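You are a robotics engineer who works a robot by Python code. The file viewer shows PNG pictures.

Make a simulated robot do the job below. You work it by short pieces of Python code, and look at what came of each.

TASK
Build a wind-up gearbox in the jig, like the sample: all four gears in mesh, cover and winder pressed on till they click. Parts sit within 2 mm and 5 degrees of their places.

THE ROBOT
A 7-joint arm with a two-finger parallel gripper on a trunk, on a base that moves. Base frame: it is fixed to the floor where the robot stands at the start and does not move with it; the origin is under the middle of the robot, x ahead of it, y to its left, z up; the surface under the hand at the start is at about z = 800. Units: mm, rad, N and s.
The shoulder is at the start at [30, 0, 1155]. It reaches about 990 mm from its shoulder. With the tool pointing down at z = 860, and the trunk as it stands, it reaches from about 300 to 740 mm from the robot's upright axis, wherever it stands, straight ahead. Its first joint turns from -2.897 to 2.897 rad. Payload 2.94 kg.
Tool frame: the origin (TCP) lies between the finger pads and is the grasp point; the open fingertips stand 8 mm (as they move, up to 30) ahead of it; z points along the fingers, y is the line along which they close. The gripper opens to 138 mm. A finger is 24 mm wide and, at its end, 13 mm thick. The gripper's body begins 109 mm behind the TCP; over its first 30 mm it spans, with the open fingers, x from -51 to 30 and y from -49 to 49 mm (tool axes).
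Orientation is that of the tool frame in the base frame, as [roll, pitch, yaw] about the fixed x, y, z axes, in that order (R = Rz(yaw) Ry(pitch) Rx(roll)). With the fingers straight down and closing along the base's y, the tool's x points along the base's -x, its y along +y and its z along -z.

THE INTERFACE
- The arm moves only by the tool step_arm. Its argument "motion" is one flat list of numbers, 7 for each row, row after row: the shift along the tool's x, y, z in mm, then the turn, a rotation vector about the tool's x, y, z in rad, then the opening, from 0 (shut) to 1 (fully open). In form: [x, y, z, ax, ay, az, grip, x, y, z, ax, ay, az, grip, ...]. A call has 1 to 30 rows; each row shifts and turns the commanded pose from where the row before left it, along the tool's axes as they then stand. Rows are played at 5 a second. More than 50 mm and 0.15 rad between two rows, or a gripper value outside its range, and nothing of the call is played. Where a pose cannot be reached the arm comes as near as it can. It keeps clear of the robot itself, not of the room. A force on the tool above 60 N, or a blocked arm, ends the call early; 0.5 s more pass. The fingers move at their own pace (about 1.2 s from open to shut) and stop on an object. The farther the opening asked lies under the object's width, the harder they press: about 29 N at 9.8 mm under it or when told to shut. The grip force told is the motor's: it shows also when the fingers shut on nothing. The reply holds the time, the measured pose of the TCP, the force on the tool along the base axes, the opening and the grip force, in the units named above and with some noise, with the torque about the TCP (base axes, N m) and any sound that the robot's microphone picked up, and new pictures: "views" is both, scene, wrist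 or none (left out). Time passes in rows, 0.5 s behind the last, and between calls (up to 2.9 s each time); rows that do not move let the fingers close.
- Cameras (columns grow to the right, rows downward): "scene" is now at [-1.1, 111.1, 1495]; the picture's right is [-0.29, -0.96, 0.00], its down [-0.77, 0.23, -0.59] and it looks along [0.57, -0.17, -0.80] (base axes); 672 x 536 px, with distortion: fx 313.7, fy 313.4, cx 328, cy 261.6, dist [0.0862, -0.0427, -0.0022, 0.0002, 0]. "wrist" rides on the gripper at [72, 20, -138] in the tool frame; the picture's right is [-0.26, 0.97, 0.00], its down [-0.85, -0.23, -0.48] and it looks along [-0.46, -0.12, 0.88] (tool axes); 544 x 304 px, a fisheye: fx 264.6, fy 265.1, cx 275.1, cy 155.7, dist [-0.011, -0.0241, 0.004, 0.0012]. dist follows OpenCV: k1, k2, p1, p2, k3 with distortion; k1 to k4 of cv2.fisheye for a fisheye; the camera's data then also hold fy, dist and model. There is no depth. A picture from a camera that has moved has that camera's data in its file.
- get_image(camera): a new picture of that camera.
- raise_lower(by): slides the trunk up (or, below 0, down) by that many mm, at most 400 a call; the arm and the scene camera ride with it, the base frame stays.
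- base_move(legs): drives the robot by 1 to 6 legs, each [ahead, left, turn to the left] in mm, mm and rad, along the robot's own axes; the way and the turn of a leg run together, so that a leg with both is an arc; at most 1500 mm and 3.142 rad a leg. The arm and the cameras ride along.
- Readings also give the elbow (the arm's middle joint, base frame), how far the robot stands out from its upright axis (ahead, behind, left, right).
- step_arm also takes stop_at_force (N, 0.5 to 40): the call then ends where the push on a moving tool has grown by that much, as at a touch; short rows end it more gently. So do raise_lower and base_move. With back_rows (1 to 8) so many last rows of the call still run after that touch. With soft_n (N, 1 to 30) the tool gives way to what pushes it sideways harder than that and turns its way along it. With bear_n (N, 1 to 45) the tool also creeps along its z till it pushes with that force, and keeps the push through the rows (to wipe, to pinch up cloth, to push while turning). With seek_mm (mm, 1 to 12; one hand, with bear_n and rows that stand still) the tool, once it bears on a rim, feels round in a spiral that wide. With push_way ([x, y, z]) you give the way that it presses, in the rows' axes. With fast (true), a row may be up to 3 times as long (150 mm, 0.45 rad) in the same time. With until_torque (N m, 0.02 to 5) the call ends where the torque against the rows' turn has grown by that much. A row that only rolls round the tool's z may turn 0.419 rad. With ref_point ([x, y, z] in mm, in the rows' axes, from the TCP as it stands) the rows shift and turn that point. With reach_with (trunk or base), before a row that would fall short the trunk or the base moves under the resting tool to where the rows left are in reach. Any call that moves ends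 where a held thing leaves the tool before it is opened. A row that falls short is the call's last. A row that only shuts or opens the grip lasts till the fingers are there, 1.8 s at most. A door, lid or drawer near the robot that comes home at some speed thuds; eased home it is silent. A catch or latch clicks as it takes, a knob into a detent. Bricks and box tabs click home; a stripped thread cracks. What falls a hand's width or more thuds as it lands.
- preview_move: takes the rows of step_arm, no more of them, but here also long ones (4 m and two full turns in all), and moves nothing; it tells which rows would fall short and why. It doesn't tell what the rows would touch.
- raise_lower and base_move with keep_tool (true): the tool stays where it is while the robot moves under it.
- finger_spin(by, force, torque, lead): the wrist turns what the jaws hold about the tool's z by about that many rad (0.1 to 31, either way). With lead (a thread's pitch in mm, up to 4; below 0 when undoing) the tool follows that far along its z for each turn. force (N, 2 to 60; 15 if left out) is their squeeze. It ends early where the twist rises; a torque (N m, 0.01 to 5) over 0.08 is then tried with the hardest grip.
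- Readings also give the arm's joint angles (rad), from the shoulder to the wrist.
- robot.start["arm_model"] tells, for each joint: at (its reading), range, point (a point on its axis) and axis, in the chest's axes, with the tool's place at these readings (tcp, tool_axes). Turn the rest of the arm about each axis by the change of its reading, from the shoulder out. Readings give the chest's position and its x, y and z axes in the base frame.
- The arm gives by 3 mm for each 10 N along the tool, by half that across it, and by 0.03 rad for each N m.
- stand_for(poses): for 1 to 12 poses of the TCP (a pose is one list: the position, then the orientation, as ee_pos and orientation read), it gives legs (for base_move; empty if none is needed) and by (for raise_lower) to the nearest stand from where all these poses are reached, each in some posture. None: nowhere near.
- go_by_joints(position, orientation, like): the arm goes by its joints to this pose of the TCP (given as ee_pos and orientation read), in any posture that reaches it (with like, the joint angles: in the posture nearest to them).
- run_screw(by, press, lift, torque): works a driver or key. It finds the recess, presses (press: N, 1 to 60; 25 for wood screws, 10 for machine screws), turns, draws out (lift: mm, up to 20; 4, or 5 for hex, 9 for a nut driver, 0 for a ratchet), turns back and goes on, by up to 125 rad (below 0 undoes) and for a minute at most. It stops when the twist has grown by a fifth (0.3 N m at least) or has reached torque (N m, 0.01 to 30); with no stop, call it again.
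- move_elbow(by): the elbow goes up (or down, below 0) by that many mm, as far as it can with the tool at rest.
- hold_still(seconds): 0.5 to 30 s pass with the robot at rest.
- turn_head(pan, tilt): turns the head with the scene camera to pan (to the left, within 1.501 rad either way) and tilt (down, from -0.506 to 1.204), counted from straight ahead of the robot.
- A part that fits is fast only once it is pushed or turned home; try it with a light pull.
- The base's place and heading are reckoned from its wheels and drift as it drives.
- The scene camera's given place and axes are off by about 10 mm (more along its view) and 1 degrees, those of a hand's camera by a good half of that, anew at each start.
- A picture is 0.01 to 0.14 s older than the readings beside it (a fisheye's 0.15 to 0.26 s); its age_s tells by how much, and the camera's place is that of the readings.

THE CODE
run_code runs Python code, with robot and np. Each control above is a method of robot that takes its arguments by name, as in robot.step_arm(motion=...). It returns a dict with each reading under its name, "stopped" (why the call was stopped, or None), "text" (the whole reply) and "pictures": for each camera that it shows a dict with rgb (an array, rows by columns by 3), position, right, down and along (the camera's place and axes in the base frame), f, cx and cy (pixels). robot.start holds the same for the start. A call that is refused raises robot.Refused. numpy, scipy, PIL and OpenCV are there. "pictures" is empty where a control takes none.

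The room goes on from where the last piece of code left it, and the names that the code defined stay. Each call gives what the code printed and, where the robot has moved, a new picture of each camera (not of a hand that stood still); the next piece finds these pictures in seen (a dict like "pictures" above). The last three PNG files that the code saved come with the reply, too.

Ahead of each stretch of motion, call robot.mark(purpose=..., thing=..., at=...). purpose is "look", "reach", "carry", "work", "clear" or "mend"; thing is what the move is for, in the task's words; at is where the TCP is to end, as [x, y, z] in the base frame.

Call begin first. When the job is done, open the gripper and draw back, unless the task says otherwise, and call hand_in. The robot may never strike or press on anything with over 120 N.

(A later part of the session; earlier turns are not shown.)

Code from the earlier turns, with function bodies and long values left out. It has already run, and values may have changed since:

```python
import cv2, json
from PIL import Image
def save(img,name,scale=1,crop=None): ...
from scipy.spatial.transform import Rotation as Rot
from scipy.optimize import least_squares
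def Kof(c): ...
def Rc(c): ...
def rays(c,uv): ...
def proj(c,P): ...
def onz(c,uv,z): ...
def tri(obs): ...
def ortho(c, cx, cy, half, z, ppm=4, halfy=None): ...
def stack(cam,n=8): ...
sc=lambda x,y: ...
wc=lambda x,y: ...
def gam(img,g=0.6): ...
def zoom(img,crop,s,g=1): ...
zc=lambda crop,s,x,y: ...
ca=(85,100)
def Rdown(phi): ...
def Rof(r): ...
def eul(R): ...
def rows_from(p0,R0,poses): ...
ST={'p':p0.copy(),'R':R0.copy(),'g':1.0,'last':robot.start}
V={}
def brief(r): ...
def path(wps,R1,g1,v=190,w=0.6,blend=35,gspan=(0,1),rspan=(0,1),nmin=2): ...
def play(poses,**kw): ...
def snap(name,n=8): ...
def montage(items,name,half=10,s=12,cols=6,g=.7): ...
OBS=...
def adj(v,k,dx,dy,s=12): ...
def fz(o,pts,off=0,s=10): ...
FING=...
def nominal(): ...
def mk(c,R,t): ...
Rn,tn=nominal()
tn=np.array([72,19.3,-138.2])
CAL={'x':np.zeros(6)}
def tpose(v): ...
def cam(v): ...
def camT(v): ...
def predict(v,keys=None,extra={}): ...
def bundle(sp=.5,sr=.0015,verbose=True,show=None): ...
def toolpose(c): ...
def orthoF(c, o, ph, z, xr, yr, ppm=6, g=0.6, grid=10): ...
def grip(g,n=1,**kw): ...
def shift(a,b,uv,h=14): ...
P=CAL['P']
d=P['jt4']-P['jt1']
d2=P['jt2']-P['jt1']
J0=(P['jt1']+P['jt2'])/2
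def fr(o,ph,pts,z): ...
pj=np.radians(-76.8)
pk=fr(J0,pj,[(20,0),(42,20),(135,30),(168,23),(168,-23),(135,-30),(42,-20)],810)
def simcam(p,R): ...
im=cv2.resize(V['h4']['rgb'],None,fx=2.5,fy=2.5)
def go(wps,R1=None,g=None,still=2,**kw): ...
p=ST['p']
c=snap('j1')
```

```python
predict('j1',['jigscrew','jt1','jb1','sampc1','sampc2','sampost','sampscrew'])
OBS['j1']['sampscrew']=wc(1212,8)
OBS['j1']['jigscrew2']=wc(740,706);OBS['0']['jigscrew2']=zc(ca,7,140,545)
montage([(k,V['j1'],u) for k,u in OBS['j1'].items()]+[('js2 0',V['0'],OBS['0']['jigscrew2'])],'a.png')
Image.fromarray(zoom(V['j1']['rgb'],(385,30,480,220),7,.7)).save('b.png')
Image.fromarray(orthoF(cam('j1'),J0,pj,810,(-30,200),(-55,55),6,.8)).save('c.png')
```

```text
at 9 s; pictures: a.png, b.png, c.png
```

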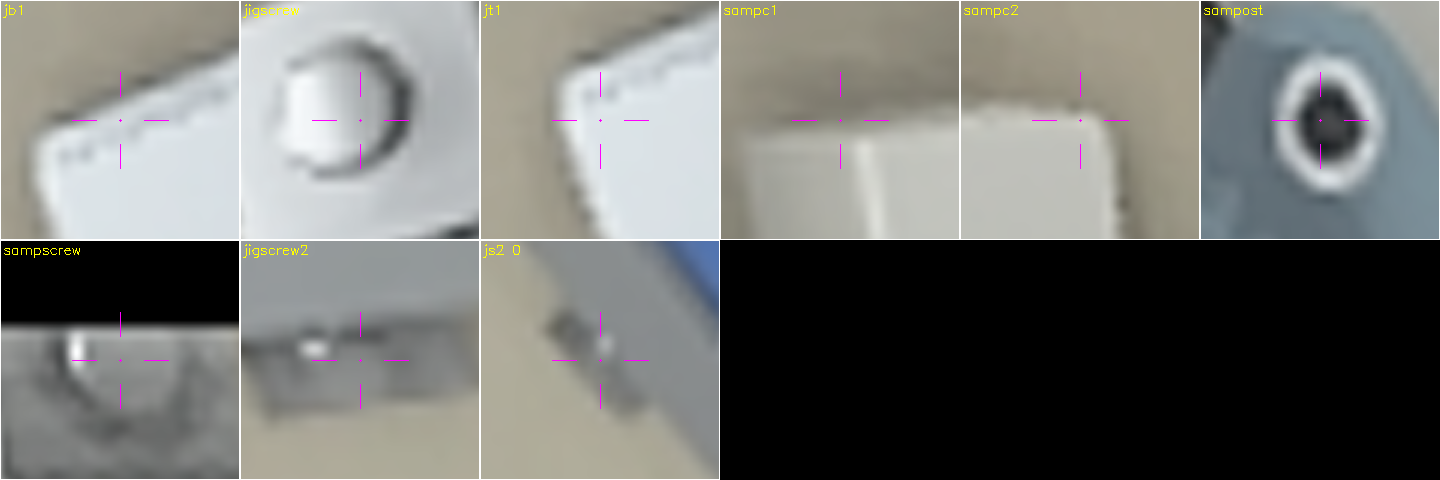

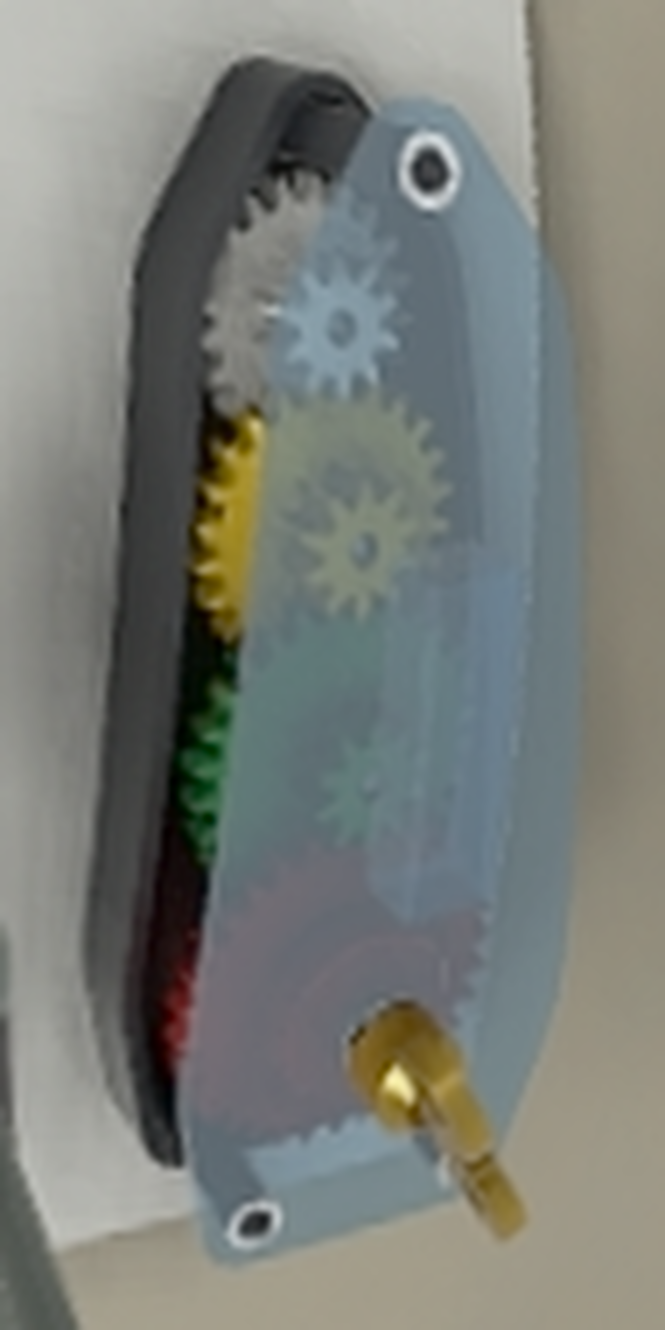

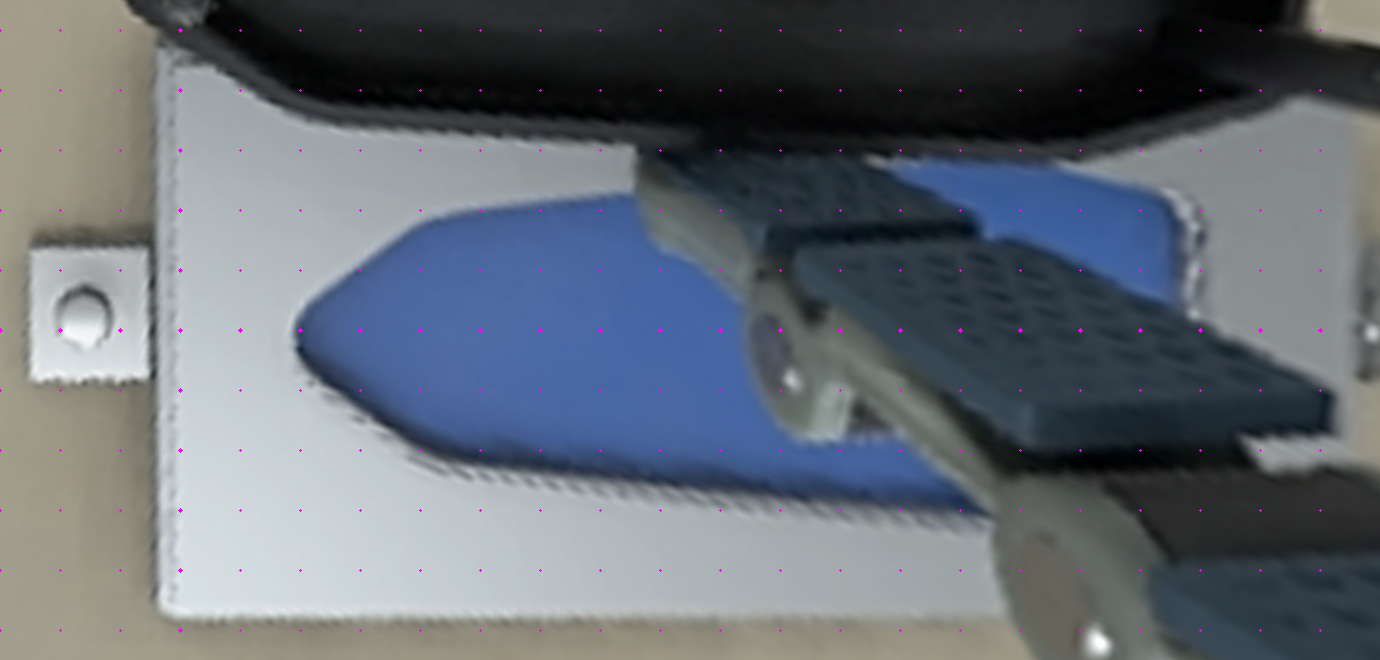

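```python
OBS['j1'].pop('jb1');OBS['j1'].pop('jigscrew2');OBS['0'].pop('jigscrew2')
for k,d in {'jigscrew':(-18,-10),'jt1':(-22,-16),'sampc1':(24,22),'sampc2':(24,-4),'sampost':(10,2),'sampscrew':(4,0)}.items(): adj('j1',k,*d)
SIG={'h1':(2,.004),'h2':(1.5,.002),'h3':(1.5,.002)}
def bundle(sp=.7,sr=.002,verbose=True,show=None):
    vs=list(OBS);names=sorted({k for v in vs for k in OBS[v] if sum(k in OBS[u] for u in vs)>1});fv=list(FING)
    X0=[tri([(V[v],OBS[v][k]) for v in vs if k in OBS[v]])[0] for k in names]
    x0=np.r_[CAL['x'],np.zeros(6*len(vs)),np.ravel(X0),[12,33,0],[20]*len(fv)]
    sg=np.array([SIG.get(v,(sp,sr)) for v in vs])
    def unpack(x):
        i=6;dv=x[i:i+6*len(vs)].reshape(-1,6);i+=6*len(vs);P=x[i:i+3*len(names)].reshape(-1,3);i+=3*len(names)
        return x[:6],dv,P,x[i:i+3],x[i+3:]
    TP={v:toolpose(V[v]) for v in vs}
    def res(x,sh=False):
        m,dv,P,fp,zt=unpack(x);Rm=Rot.from_rotvec(m[3:]/1000).as_matrix()@Rn;tm=tn+m[:3]
        o=[m[:3]/5,m[3:]/10,(dv[:,:3]/sg[:,:1]).ravel(),(dv[:,3:]/1000/sg[:,1:]).ravel(),[(fp[0]-12)/1,fp[2]/.5,(zt[0]-8)/.3]]
        for v,d in zip(vs,dv):
            R,t=TP[v];R=Rot.from_rotvec(d[3:]/1000).as_matrix()@R;t=t+d[:3]
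            c=mk(V[v],R@Rm,t+R@tm);ks=[k for k in names if k in OBS[v]]
            if not ks: continue
            e=proj(c,P[[names.index(k) for k in ks]])-np.array([OBS[v][k] for k in ks]);o.append(e.ravel()/.35)
            if sh: print(v,'dv',d,'rms',np.sqrt((e**2).mean()).round(2),{k:np.round(q,1).tolist() for k,q in zip(ks,e) if np.abs(q).max()>.7})
        for v,z in zip(fv,zt):
            c=mk(V[v],Rm,tm);h=V[v]['w']/2+fp[2]
            Q=np.array([[sx*fp[0],sy*h,z-l*fp[1]] for sy in(-1,1) for l in (0,1) for sx in (1,-1)])
            ok=[i for i,u in enumerate(FING[v]) if u is not None]
            e=proj(c,Q[ok])-np.array([FING[v][i] for i in ok]);o.append(e.ravel()/.7)
            if sh: print('finger',v,'w',V[v]['w'],'ztip',round(z,2),'rms',np.sqrt((e**2).mean()).round(2))
        return np.concatenate([np.ravel(a) for a in o])
    s=least_squares(res,x0,loss='soft_l1',f_scale=2)
    m,dv,P,fp,zt=unpack(s.x);sd=np.sqrt(np.diag(np.linalg.inv(s.jac.T@s.jac)))
    CAL.update(x=m,Rm=Rot.from_rotvec(m[3:]/1000).as_matrix()@Rn,tm=tn+m[:3],dv=dict(zip(vs,dv)),P=dict(zip(names,P)))
    if verbose:
        res(s.x,True);print('mount',m,'sd',sd[:6],'pad',fp)
        for k,p,q in zip(names,P,unpack(sd)[2]):
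            if show is None or any(k.startswith(a) for a in show): print(' ',k,p,'sd',q)
bundle()
Image.fromarray(np.vstack([orthoF(cam(v),J0,pj,810,(-10,200),(-50,50),5,.8) for v in ['0','j1']])).save('a.png')
# housing in the tool frame (wall top plane)
def orthoT(v,z,xr,yr,ppm=6,g=.5,grid=10):
    c=camT(v);F=np.diag([-1.,1,-1]);c=mk(c,F@Rc(c),F@c['position'])
    return orthoF(c,(0,0),0,-z,xr,yr,ppm,g,grid)
Image.fromarray(orthoT('j1',22,(-90,90),(-40,40),7)).save('b.png')
```

```text
0 dv [ 0.33  0.06  0.35 -0.05 -1.92 -0.27] rms 0.32 {'jb1': [0.4, -0.8]}
h1 dv [-0.84 -0.64  1.09 -1.93  3.26  1.82] rms 0.25 {}
h2 dv [-0.1   0.08  0.48  0.58  1.37  0.25] rms 0.26 {}
h3 dv [-0.08 -0.3   1.18 -0.78 -0.41 -1.15] rms 0.2 {}
h4 dv [-0.14  0.14 -0.17 -0.12 -0.86 -1.07] rms 0.13 {}
j1 dv [-0.05 -0.07 -0.73 -0.66  0.28  1.92] rms 0.21 {}
finger 0 w 138.1 ztip 8.0 rms 0.61
finger h1 w 103.3 ztip 21.01 rms 0.83
finger h2 w 76.2 ztip 26.65 rms 0.98
finger h3 w 64.4 ztip 27.63 rms 1.23
mount [  4.78  -1.63  -0.59  -3.52 -13.48   7.84] sd [0.69 0.49 1.01 2.62 2.76 1.86] pad [11.41 33.36  0.64]
  cov1 [414.56  -5.61 801.19] sd [0.85 0.74 1.49]
  green [546.71 -96.15 809.5 ] sd [0.63 0.79 1.27]
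  jb1 [ 458.57 -254.15  797.17] sd [0.9  1.2  1.49]
  jigscrew [ 501.11 -230.77  801.84] sd [0.66 0.8  1.31]
  jt1 [ 462.85 -255.    813.49] sd [0.8  0.86 1.47]
  jt2 [ 548.81 -234.82  811.91] sd [0.68 1.09 1.35]
  jt4 [ 506.27 -443.5   811.07] sd [1.11 2.24 2.1 ]
  pin1 [666.23  39.87 813.34] sd [0.71 0.79 1.96]
  pin2 [682.96  20.39 817.43] sd [0.72 0.82 1.81]
  pin3 [701.61  -2.24 821.16] sd [0.78 0.9  1.81]
  pin4 [722.34 -25.79 826.04] sd [0.84 0.97 1.75]
  post0 [651.84  55.92 829.43] sd [0.7  0.79 2.8 ]
  postL [750.74 -33.15 834.52] sd [1.   1.04 1.78]
  postR [725.11 -55.15 834.56] sd [0.8  1.   1.59]
  red [444.25 -80.55 819.86] sd [0.81 0.72 1.32]
  sampc1 [ 657.28 -212.03  822.79] sd [0.7  0.85 1.49]
  sampc2 [ 743.83 -191.04  822.54] sd [0.78 0.95 1.42]
  sampost [ 706.23 -226.52  860.22] sd [0.84 0.92 1.48]
  sampscrew [ 697.99 -189.84  800.07] sd [0.72 0.89 1.41]
  white [356.52 -96.64 810.63] sd [0.91 0.89 1.93]
at 9 s; pictures: a.png, b.png
```

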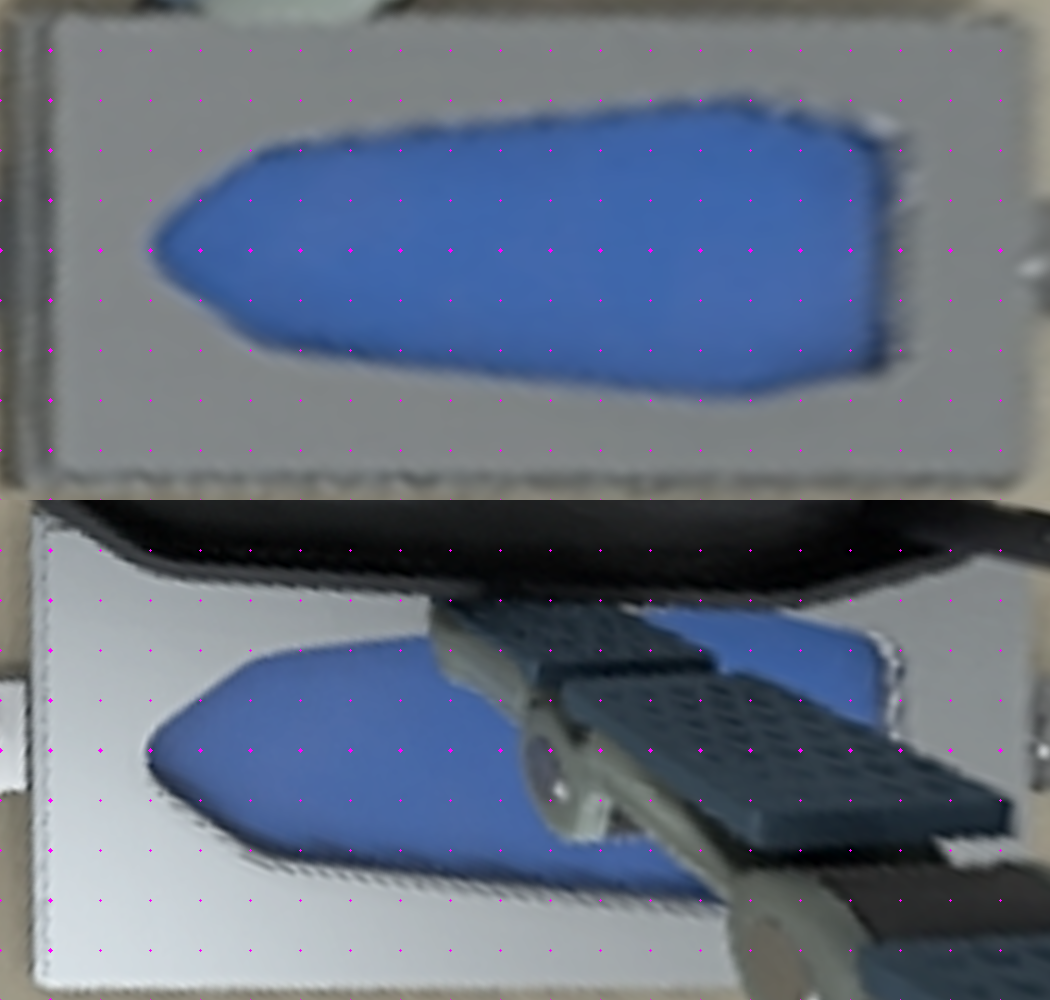

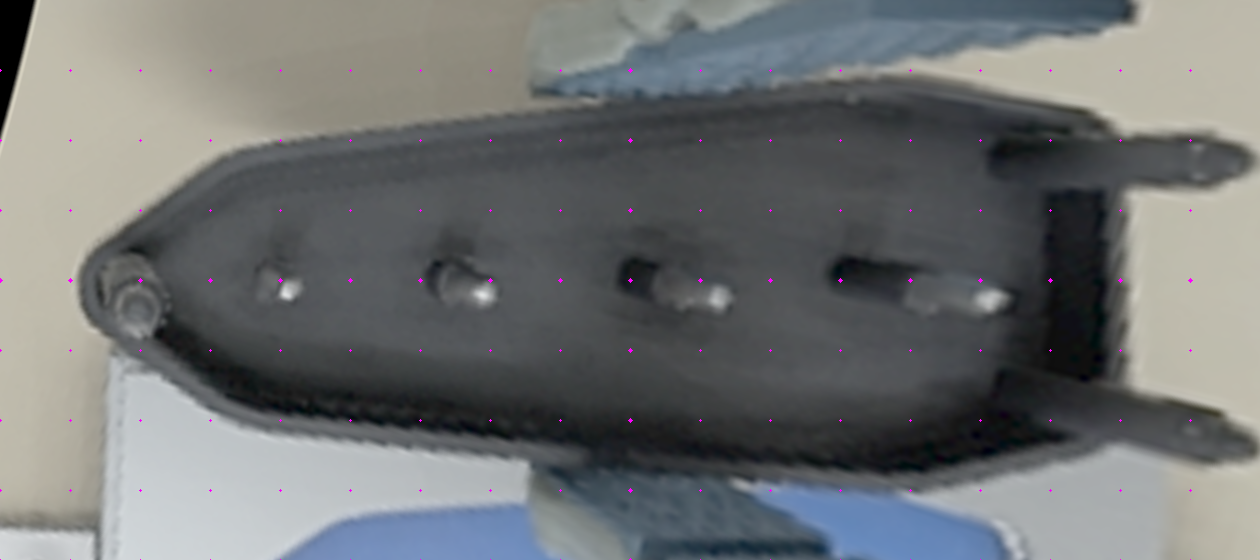

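```python
T=fr(J0,pj,[(98.3,-0.4)],851)[0];print(T)
go([(T[0]+6,T[1]+4,868),T],Rdown(np.radians(-76.6)),v=90,blend=25)
c=snap('j2');save(c['rgb'],'a.png',3)
predict('j2',['jigscrew','jt1','jt2','jt4','sampc1','sampc2','sampost'])
montage([(k,V['j2'],u) for k,u in OBS['j2'].items()],'b.png')
Image.fromarray(orthoF(cam('j2'),J0,pj,812,(-30,200),(-55,55),6,.8)).save('c.png')
```

```text
[ 527.63 -341.66  851.  ]
t 11.4 pos [527.8, -344.1, 852.2] ori [3.138, 0.003, 1.81] F [0.4, 0.2, -0.2] M [-0.01, -0.03, -0.02] w 54.4 gf 29.2 stopped None
  | mean force: [0.26, 0.44, -0.35] | joints allow a turn about the tool's z of: [2.793, -4.189]
  err [ 0.17 -2.44  1.2 ] rot mrad [-2.07 -4.2   5.33]
j2 cam in tool [  72.02   19.6  -137.95] along [-457.7  -125.41  880.33]
at 11 s; pictures: scene, wrist, a.png, b.png, c.png
```

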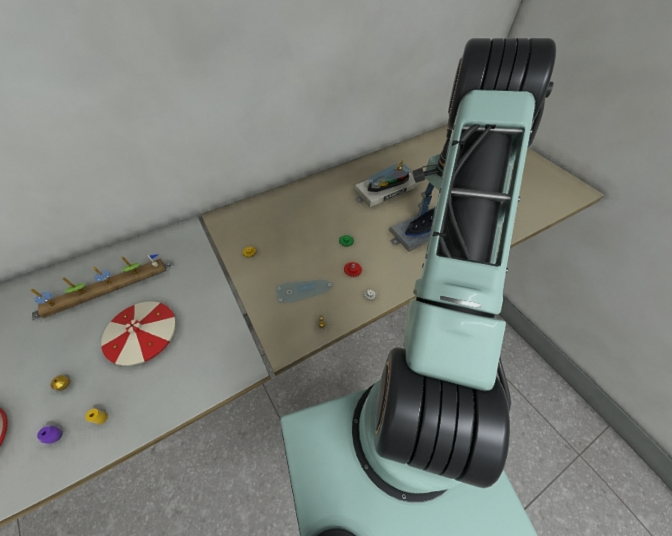

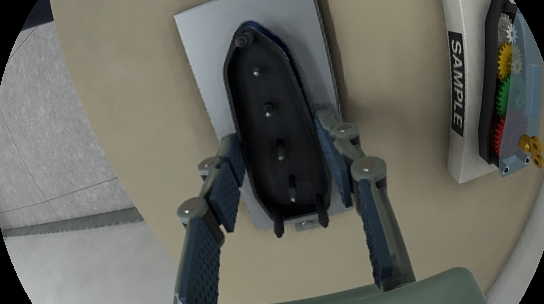

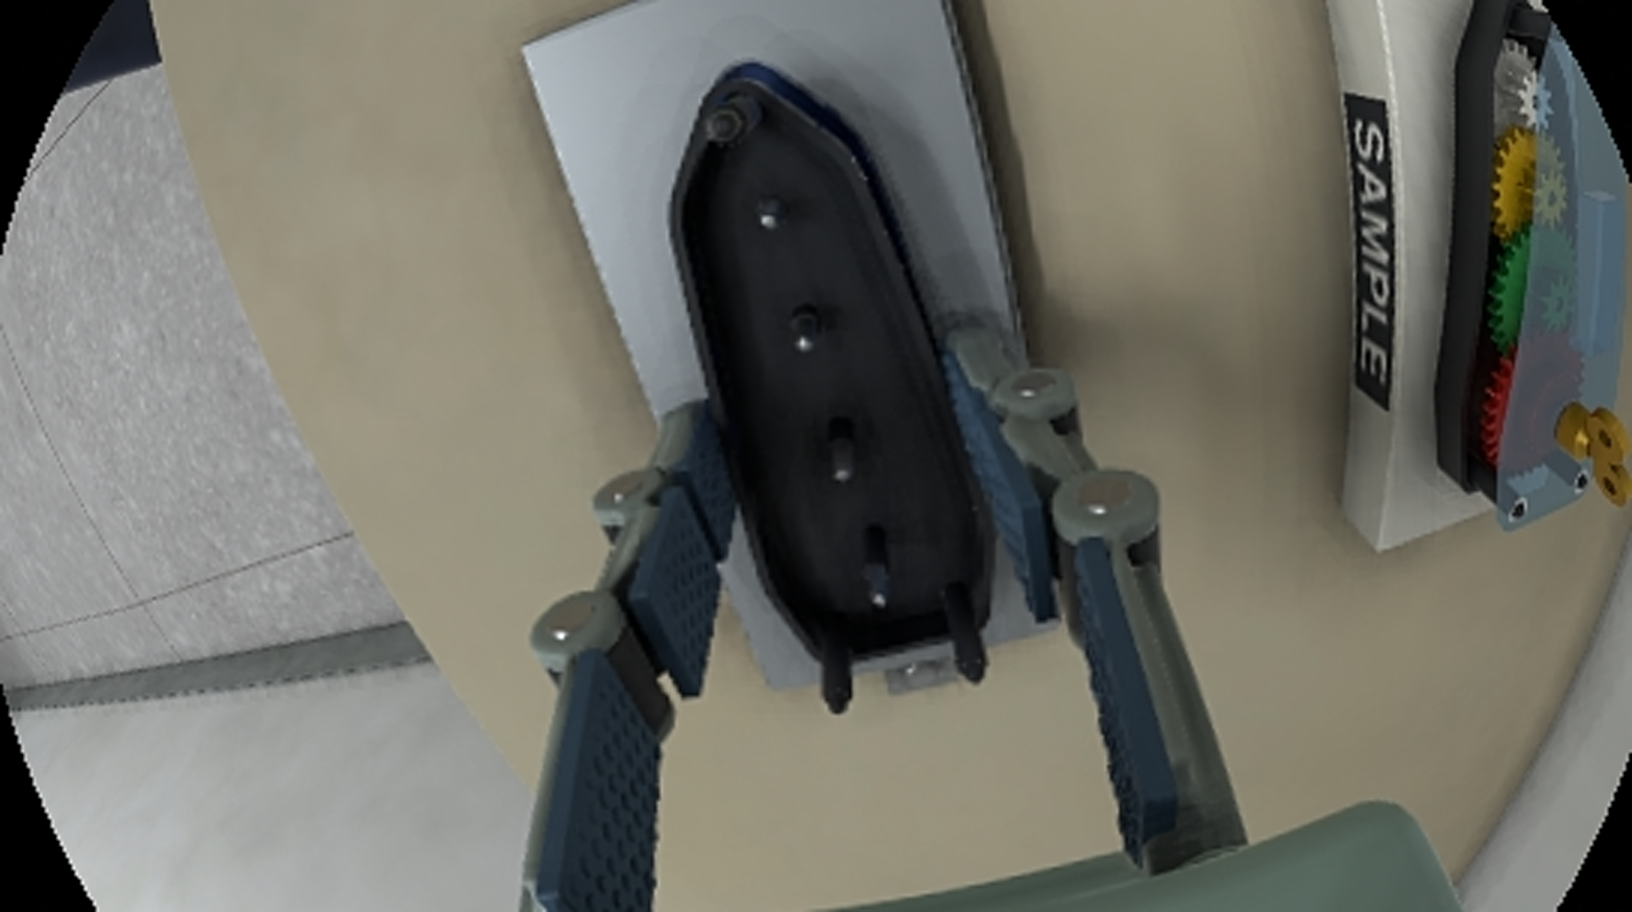

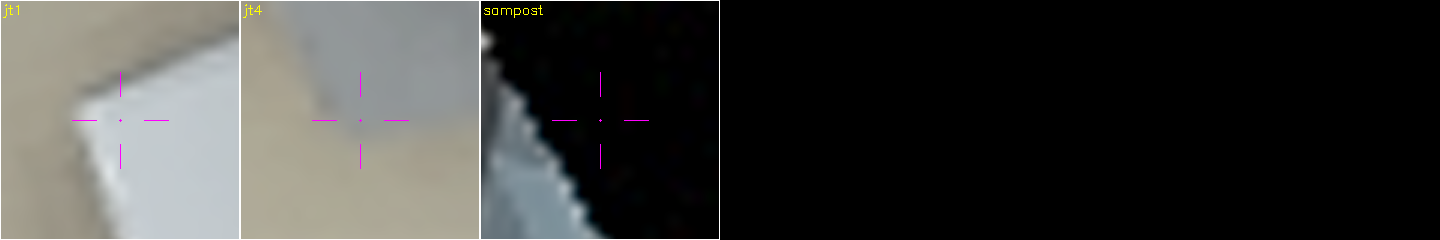

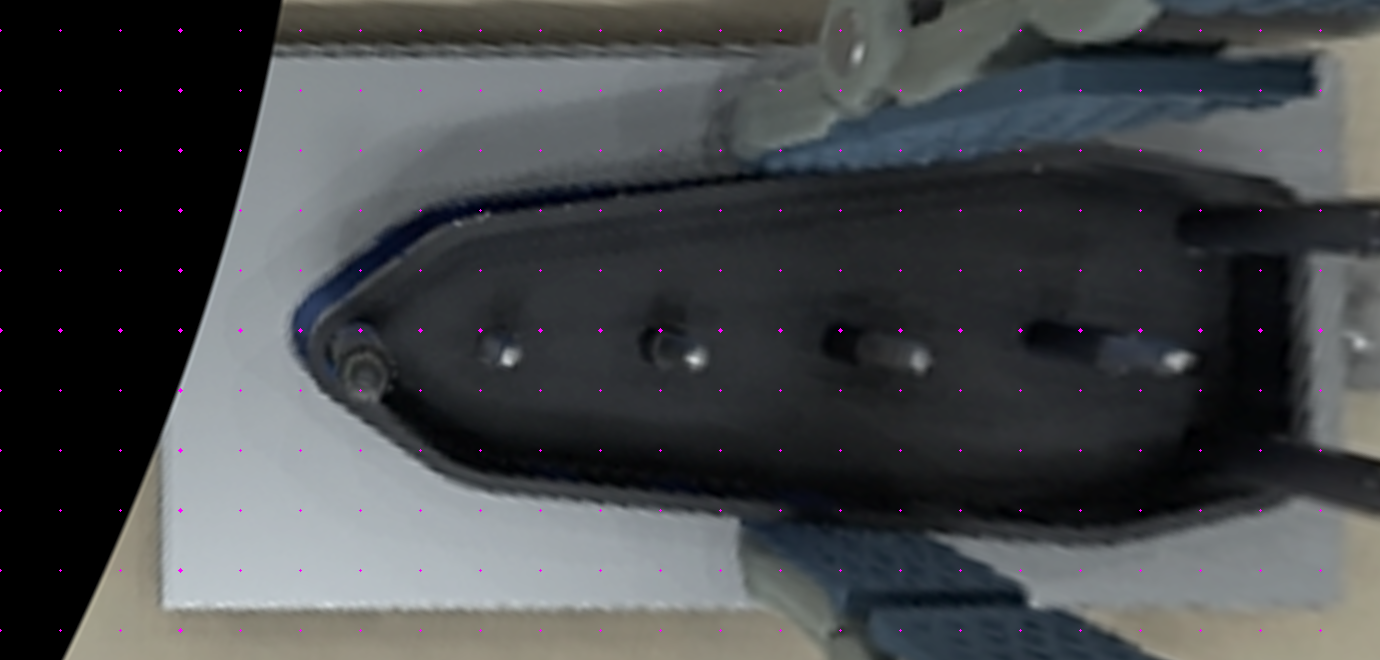

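```python
a=np.array([np.cos(pj),np.sin(pj),0]);b=np.array([-a[1],a[0],0]);ez=np.array([0,0,1.])
q=ST['p']-2.7*a+0.8*b;R1=Rdown(np.radians(-77.25))
ps=[(q-2*ez,R1,ST['g']),(q-4.5*ez,R1,ST['g'])]+[(q-z*ez,R1,ST['g']) for z in (6.5,8.5,10,11.5,13,14.5)]
r=play(ps,stop_at_force=5)
c=snap('j3');save(c['rgb'],'a.png',3)
Image.fromarray(orthoF(cam('j3'),J0,pj,812,(-30,200),(-55,55),6,.7)).save('c.png')
```

```text
t 13.4 pos [526.9, -340.2, 842.8] ori [3.14, -0.002, 1.792] F [0.2, -1.1, 0.4] M [-0.02, 0.04, 0.02] w 54.4 gf 29.4 stopped stopped in row 8: the force on the tool changed by as much as was asked; the commanded pose now lies on the row's line, as far along as the tool got
  | joints allow a turn about the tool's z of: [2.793, -4.363] | stopped in row 8: the force on the tool changed by as much as was asked; the commanded pose now lies on the row's line, as far along as the tool got
  err [-0.89 -1.35  6.3 ] rot mrad [ 2.3  -1.11 -1.33]
j3 cam in tool [  71.92   20.74 -139.22] along [-460.55 -123.95  878.88]
at 13 s; pictures: scene, wrist, a.png, c.png
```

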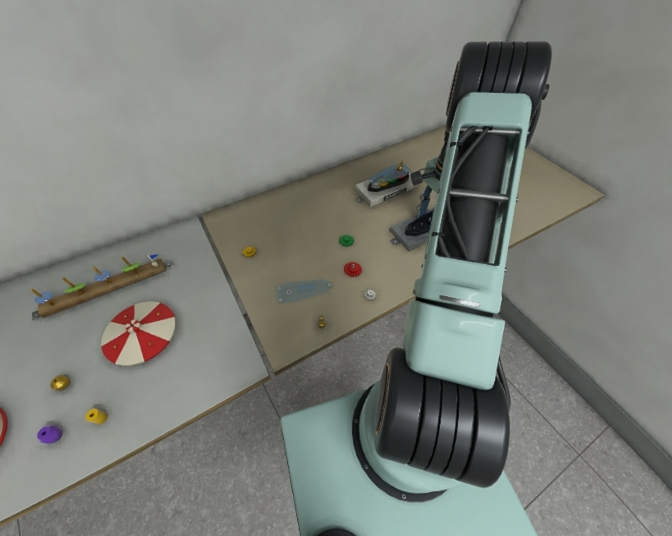

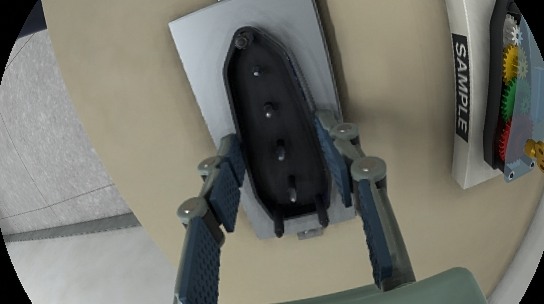

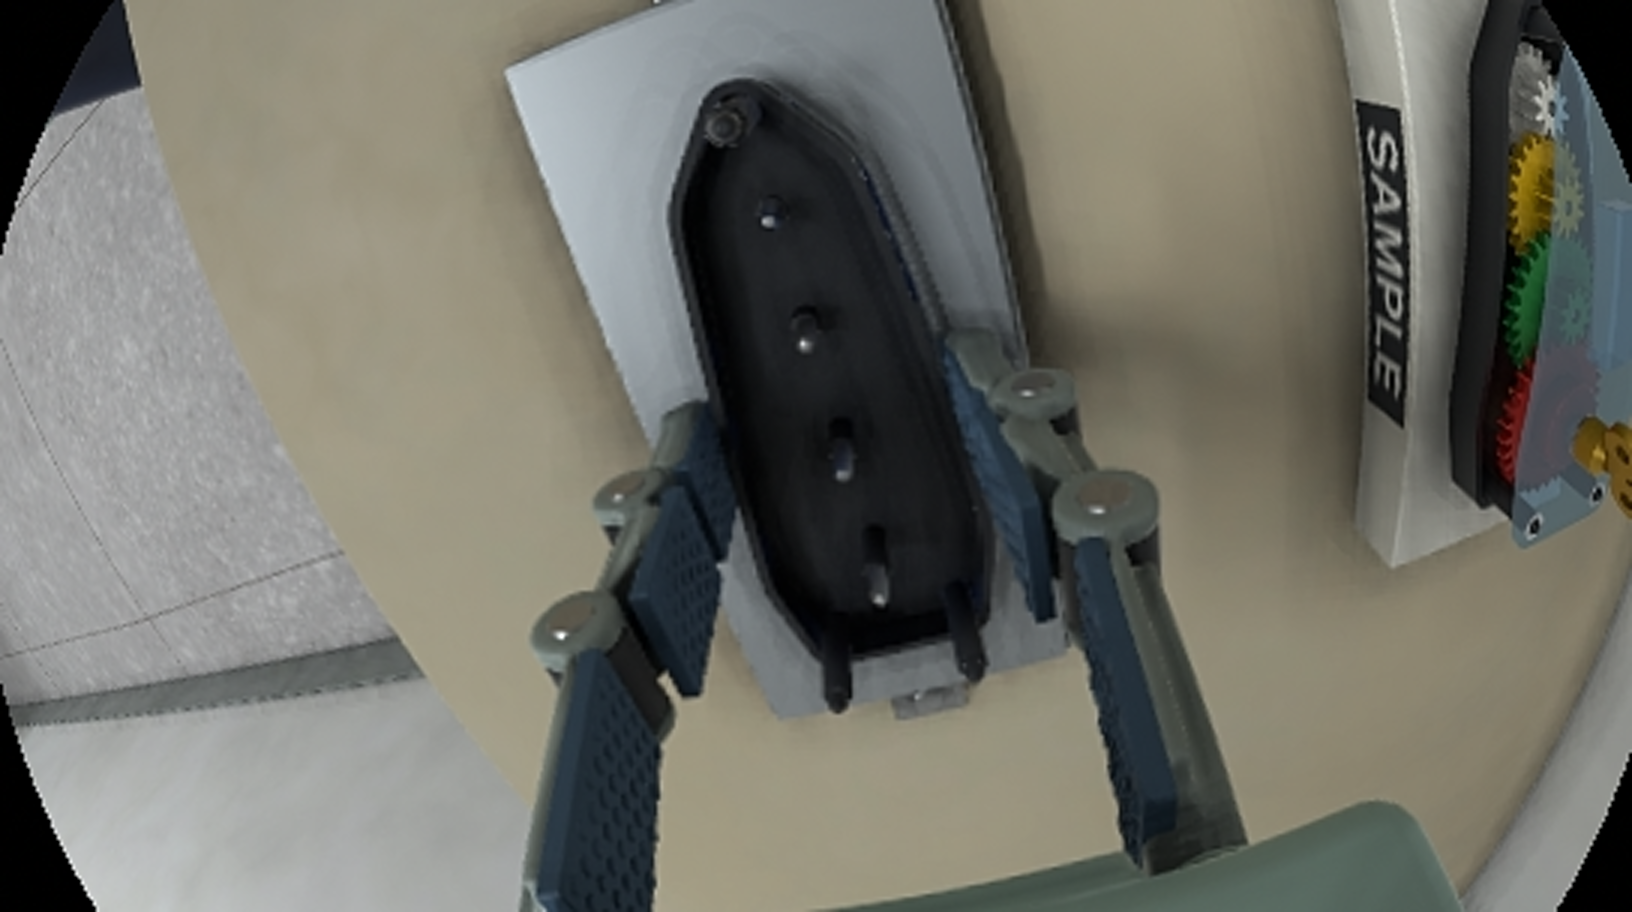

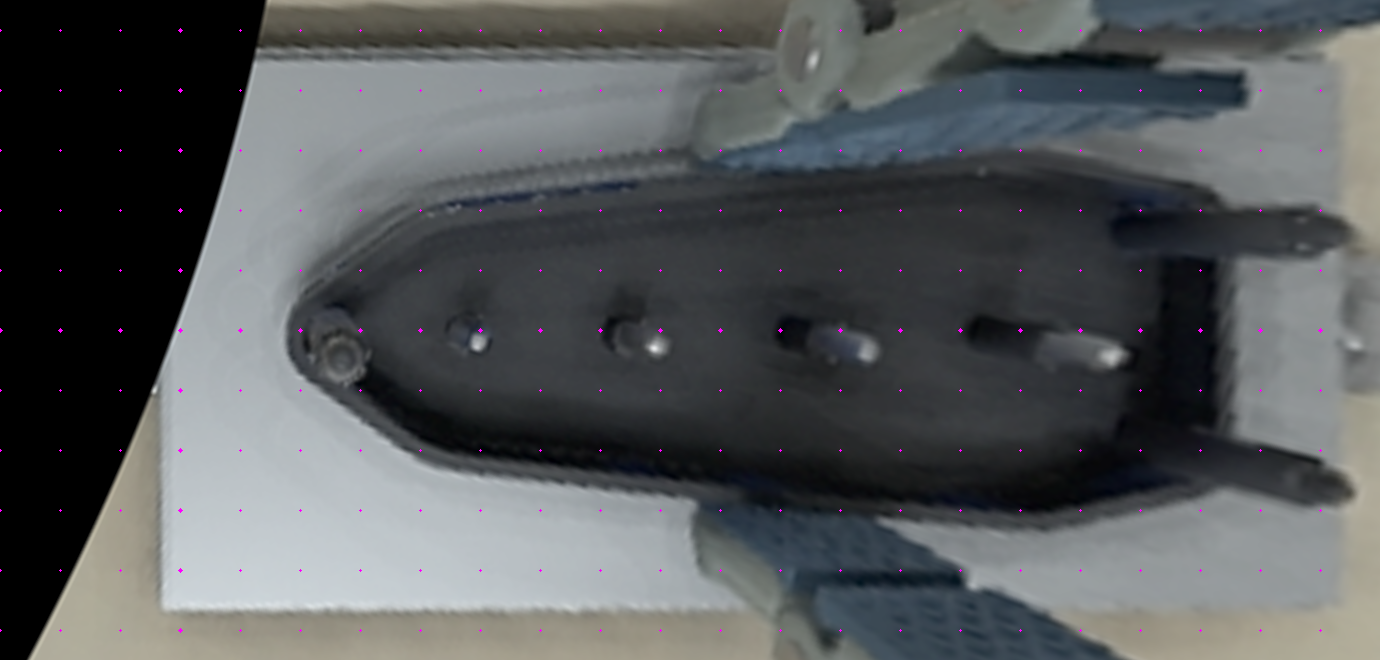

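```python
q=ST['p']+1.2*a
ps=[(q-z*ez,ST['R'],ST['g']) for z in (0,1,2,3,4,5,6)]
r=play(ps,stop_at_force=6)
c=snap('j4')
Image.fromarray(orthoF(cam('j4'),J0,pj,812,(-30,200),(-55,55),6,.7)).save('c.png')
for k in ['pin2','post0','postL','postR']: print(k,shift(V['j1'],V['j4'],OBS['h3'][k],6))
```

```text
t 15.0 pos [528.1, -341.3, 843.2] ori [3.14, -0.002, 1.792] F [0.6, 0.7, 0.4] M [-0.02, 0.04, 0.02] w 54.4 gf 28.3 stopped stopped in row 6: the force on the tool changed by as much as was asked; the commanded pose now lies on the row's line, as far along as the tool got
  | joints allow a turn about the tool's z of: [2.793, -4.363] | stopped in row 6: the force on the tool changed by as much as was asked; the commanded pose now lies on the row's line, as far along as the tool got
  err [0.93 0.07 6.4 ] rot mrad [ 2.3  -1.11 -1.33]
j4 cam in tool [  71.06   20.44 -137.93] along [-460.04 -125.78  878.98]
pin2 [0.5  0.56]
post0 [0.13 0.15]
postL [-0.18 -1.52]
postR [ 0.15 -0.27]
at 15 s; pictures: scene, wrist, c.png
```

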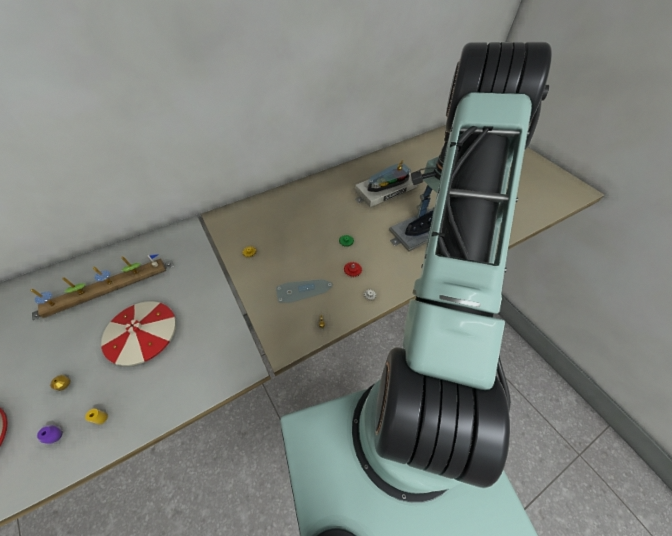

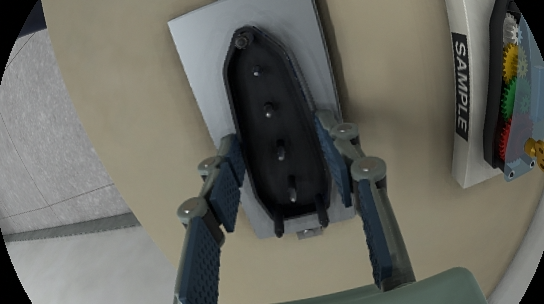

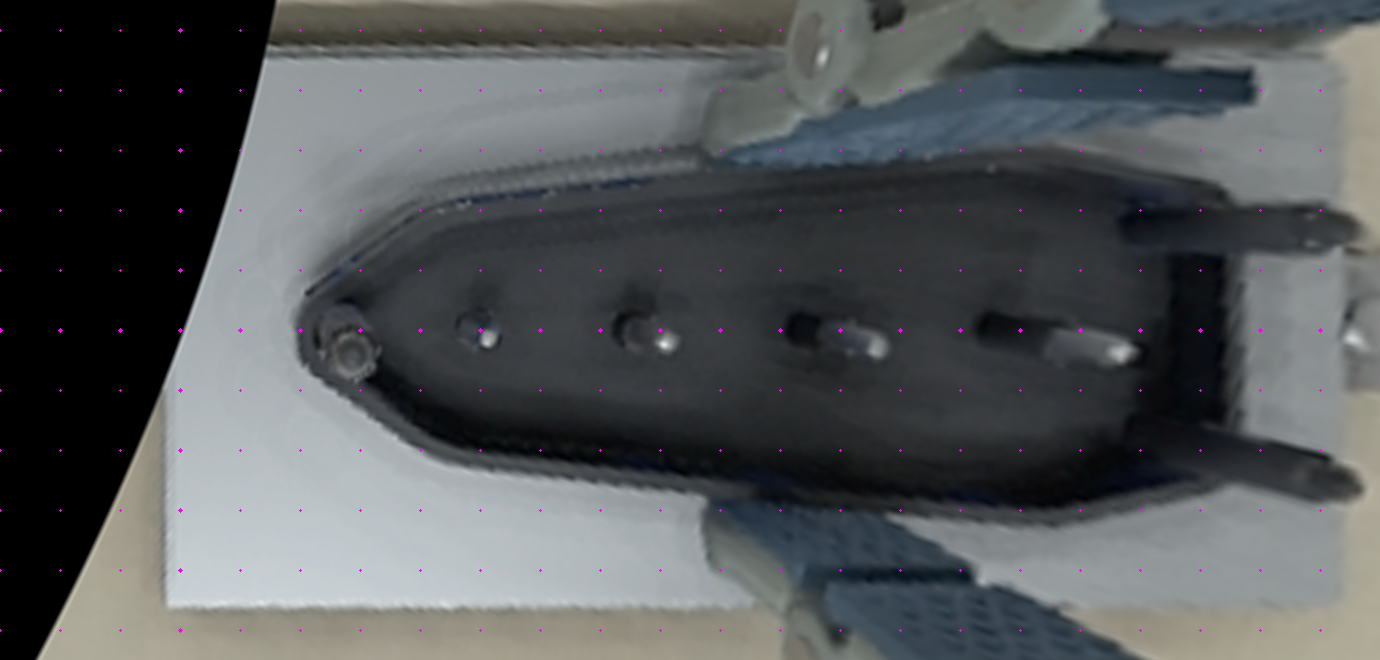

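```python
robot.mark(purpose='clear',thing='gearbox housing',at=[float(x) for x in ST['p']+[0,0,45]])
p=ST['p'];R=ST['R']
play([(p,R,.42),(p,R,.48),(p+1*ez,R,.5),(p+8*ez,R,.5),(p+22*ez,R,.5),(p+36*ez,R,.5),(p+42*ez,R,.5),(p+42*ez,R,.5),(p+42*ez,R,.5)])
c=snap('j5');save(c['rgb'],'a.png',3)
Image.fromarray(orthoF(cam('j5'),J0,pj,812,(-30,200),(-55,55),6,.6)).save('c.png')
```

```text
t 17.3 pos [528.9, -340.7, 884.3] ori [3.14, 0.0, 1.792] F [0.4, -1.3, -0.1] M [-0.01, 0.01, -0.03] w 68.8 gf 0.0 stopped None
  | mean force: [-0.43, -0.05, 0.16] | joints allow a turn about the tool's z of: [2.793, -4.363]
  err [ 0.8  0.6 -0.9] rot mrad [ 0.35 -1.55 -1.33]
j5 cam in tool [  70.64   19.28 -138.77] along [-457.81 -126.5   880.1 ]
at 17 s; pictures: scene, wrist, a.png, c.png
```

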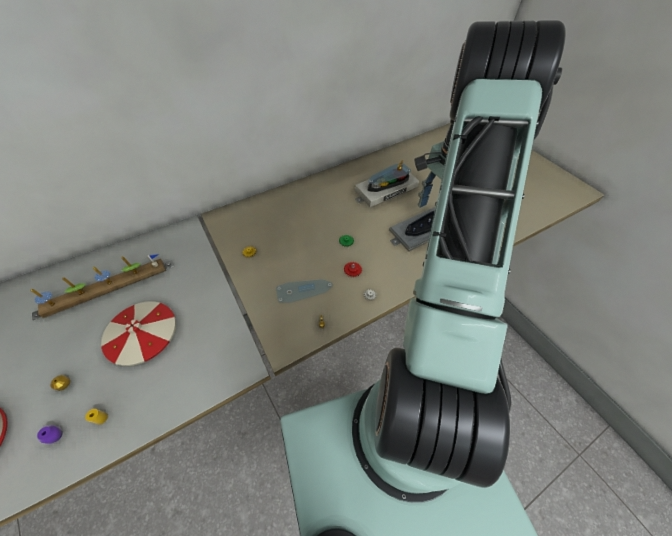

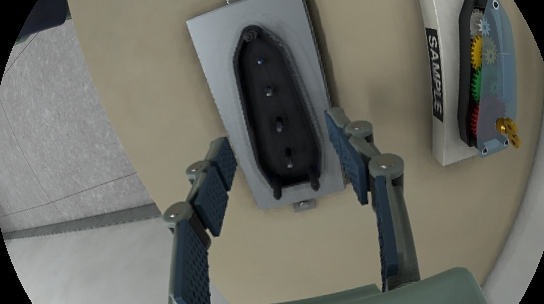

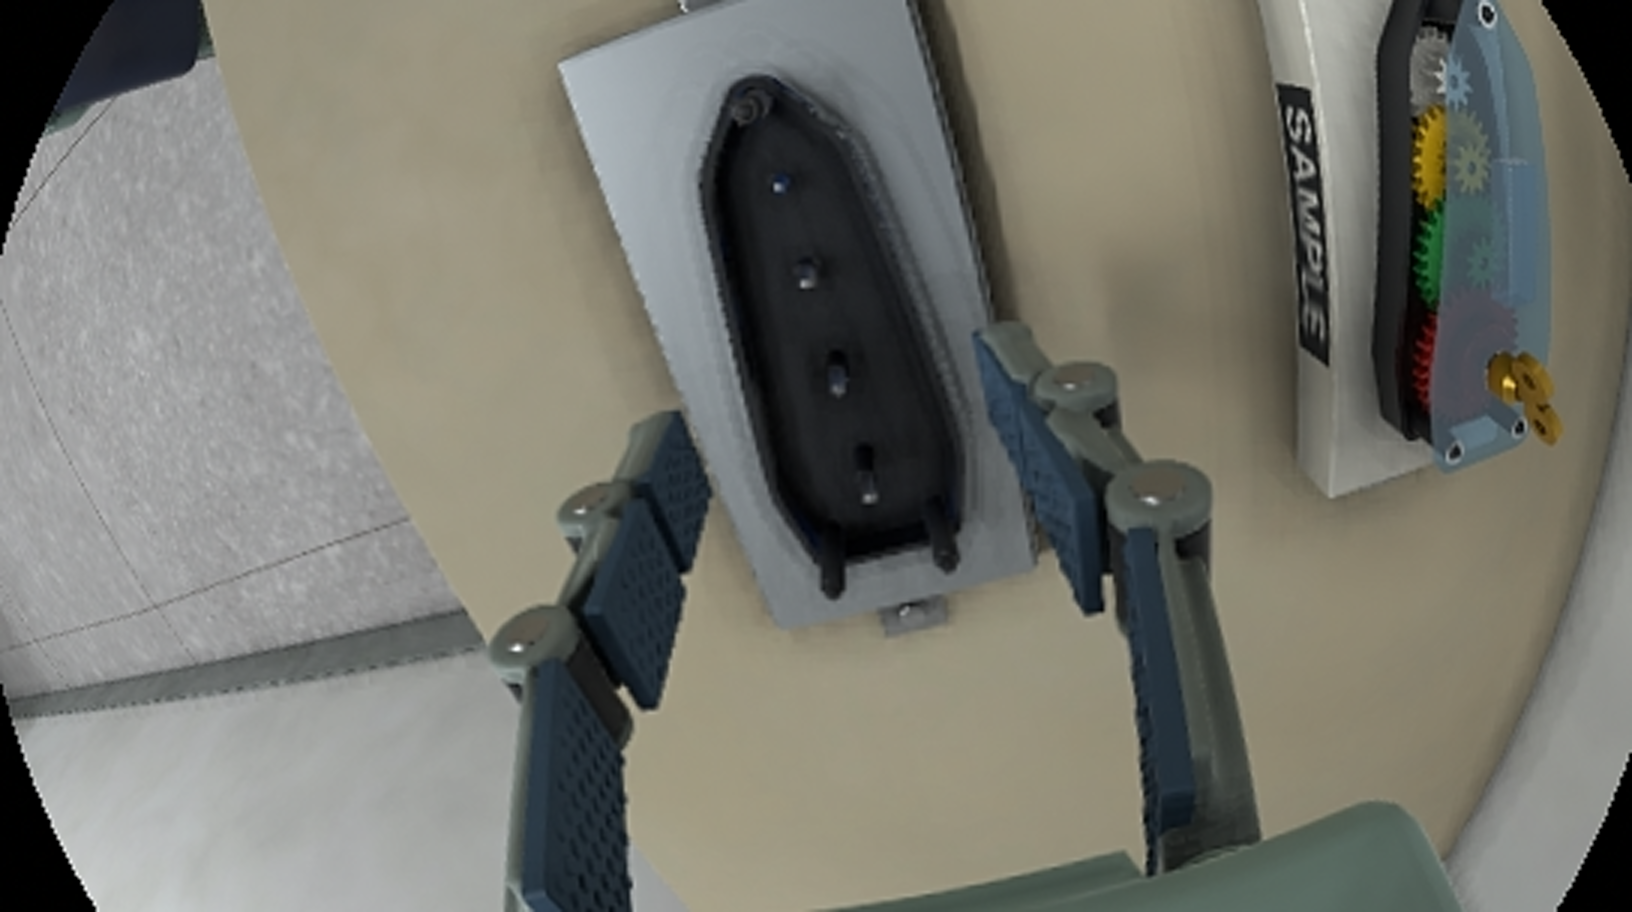

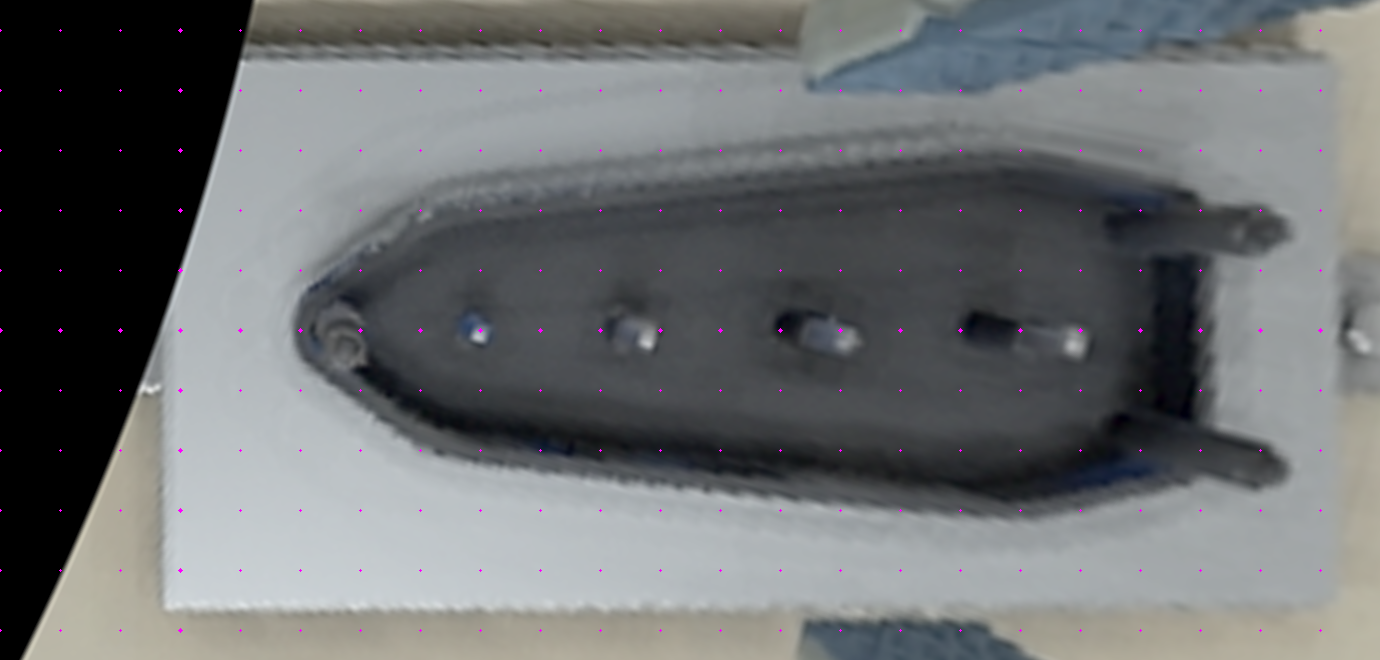

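```python
P=CAL['P'];u=(P['pin4']-P['pin1'])[:2];u/=np.linalg.norm(u);w_=np.array([-u[1],u[0]])
HM={k:np.array([(P[k]-P['pin1'])[:2]@u,(P[k]-P['pin1'])[:2]@w_,P[k][2]-797.5]) for k in ['post0','pin1','pin2','pin3','pin4','postL','postR']}
print(HM)
H0=fr(J0,pj,[(48.3,0)],809)[0]
def hw(k,H=None,ph=None):
    H=H0 if H is None else H;ph=pj if ph is None else ph
    return fr(H,ph,[HM[k][:2]],H[2]+HM[k][2])[0]
OBS['j5']={'H'+k:tuple(proj(cam('j5'),hw(k))) for k in HM}
OBS['j5'].update({'sampost':wc(1486,14),'sampostR':wc(1454,453),'sampostL':wc(1519,428),'sampc4':wc(1331,497),'jt1':wc(561,66),'jt4':wc(780,630),'jt3':wc(1035,567),'sampw':wc(1456,81),'sampy':wc(1471,167)})
OBS['j1'].update({'sampostR':wc(1264,613),'sampw':zc((385,30),7,342,328),'sampy':zc((385,30),7,364,548)})
montage([(k,V['j5'],u) for k,u in OBS['j5'].items()]+[(k+' j1',V['j1'],OBS['j1'][k]) for k in ['sampostR']],'a.png')
```

```text
{'post0': array([-21.55,  -0.51,  31.93]), 'pin1': array([ 0.  ,  0.  , 15.84]), 'pin2': array([25.68,  0.07, 19.93]), 'pin3': array([55.  , -0.46, 23.66]), 'pin4': array([86.37,  0.  , 28.54]), 'postL': array([110.42,  16.81,  37.02]), 'postR': array([110.49, -16.97,  37.06])}
at 17 s; pictures: a.png
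```

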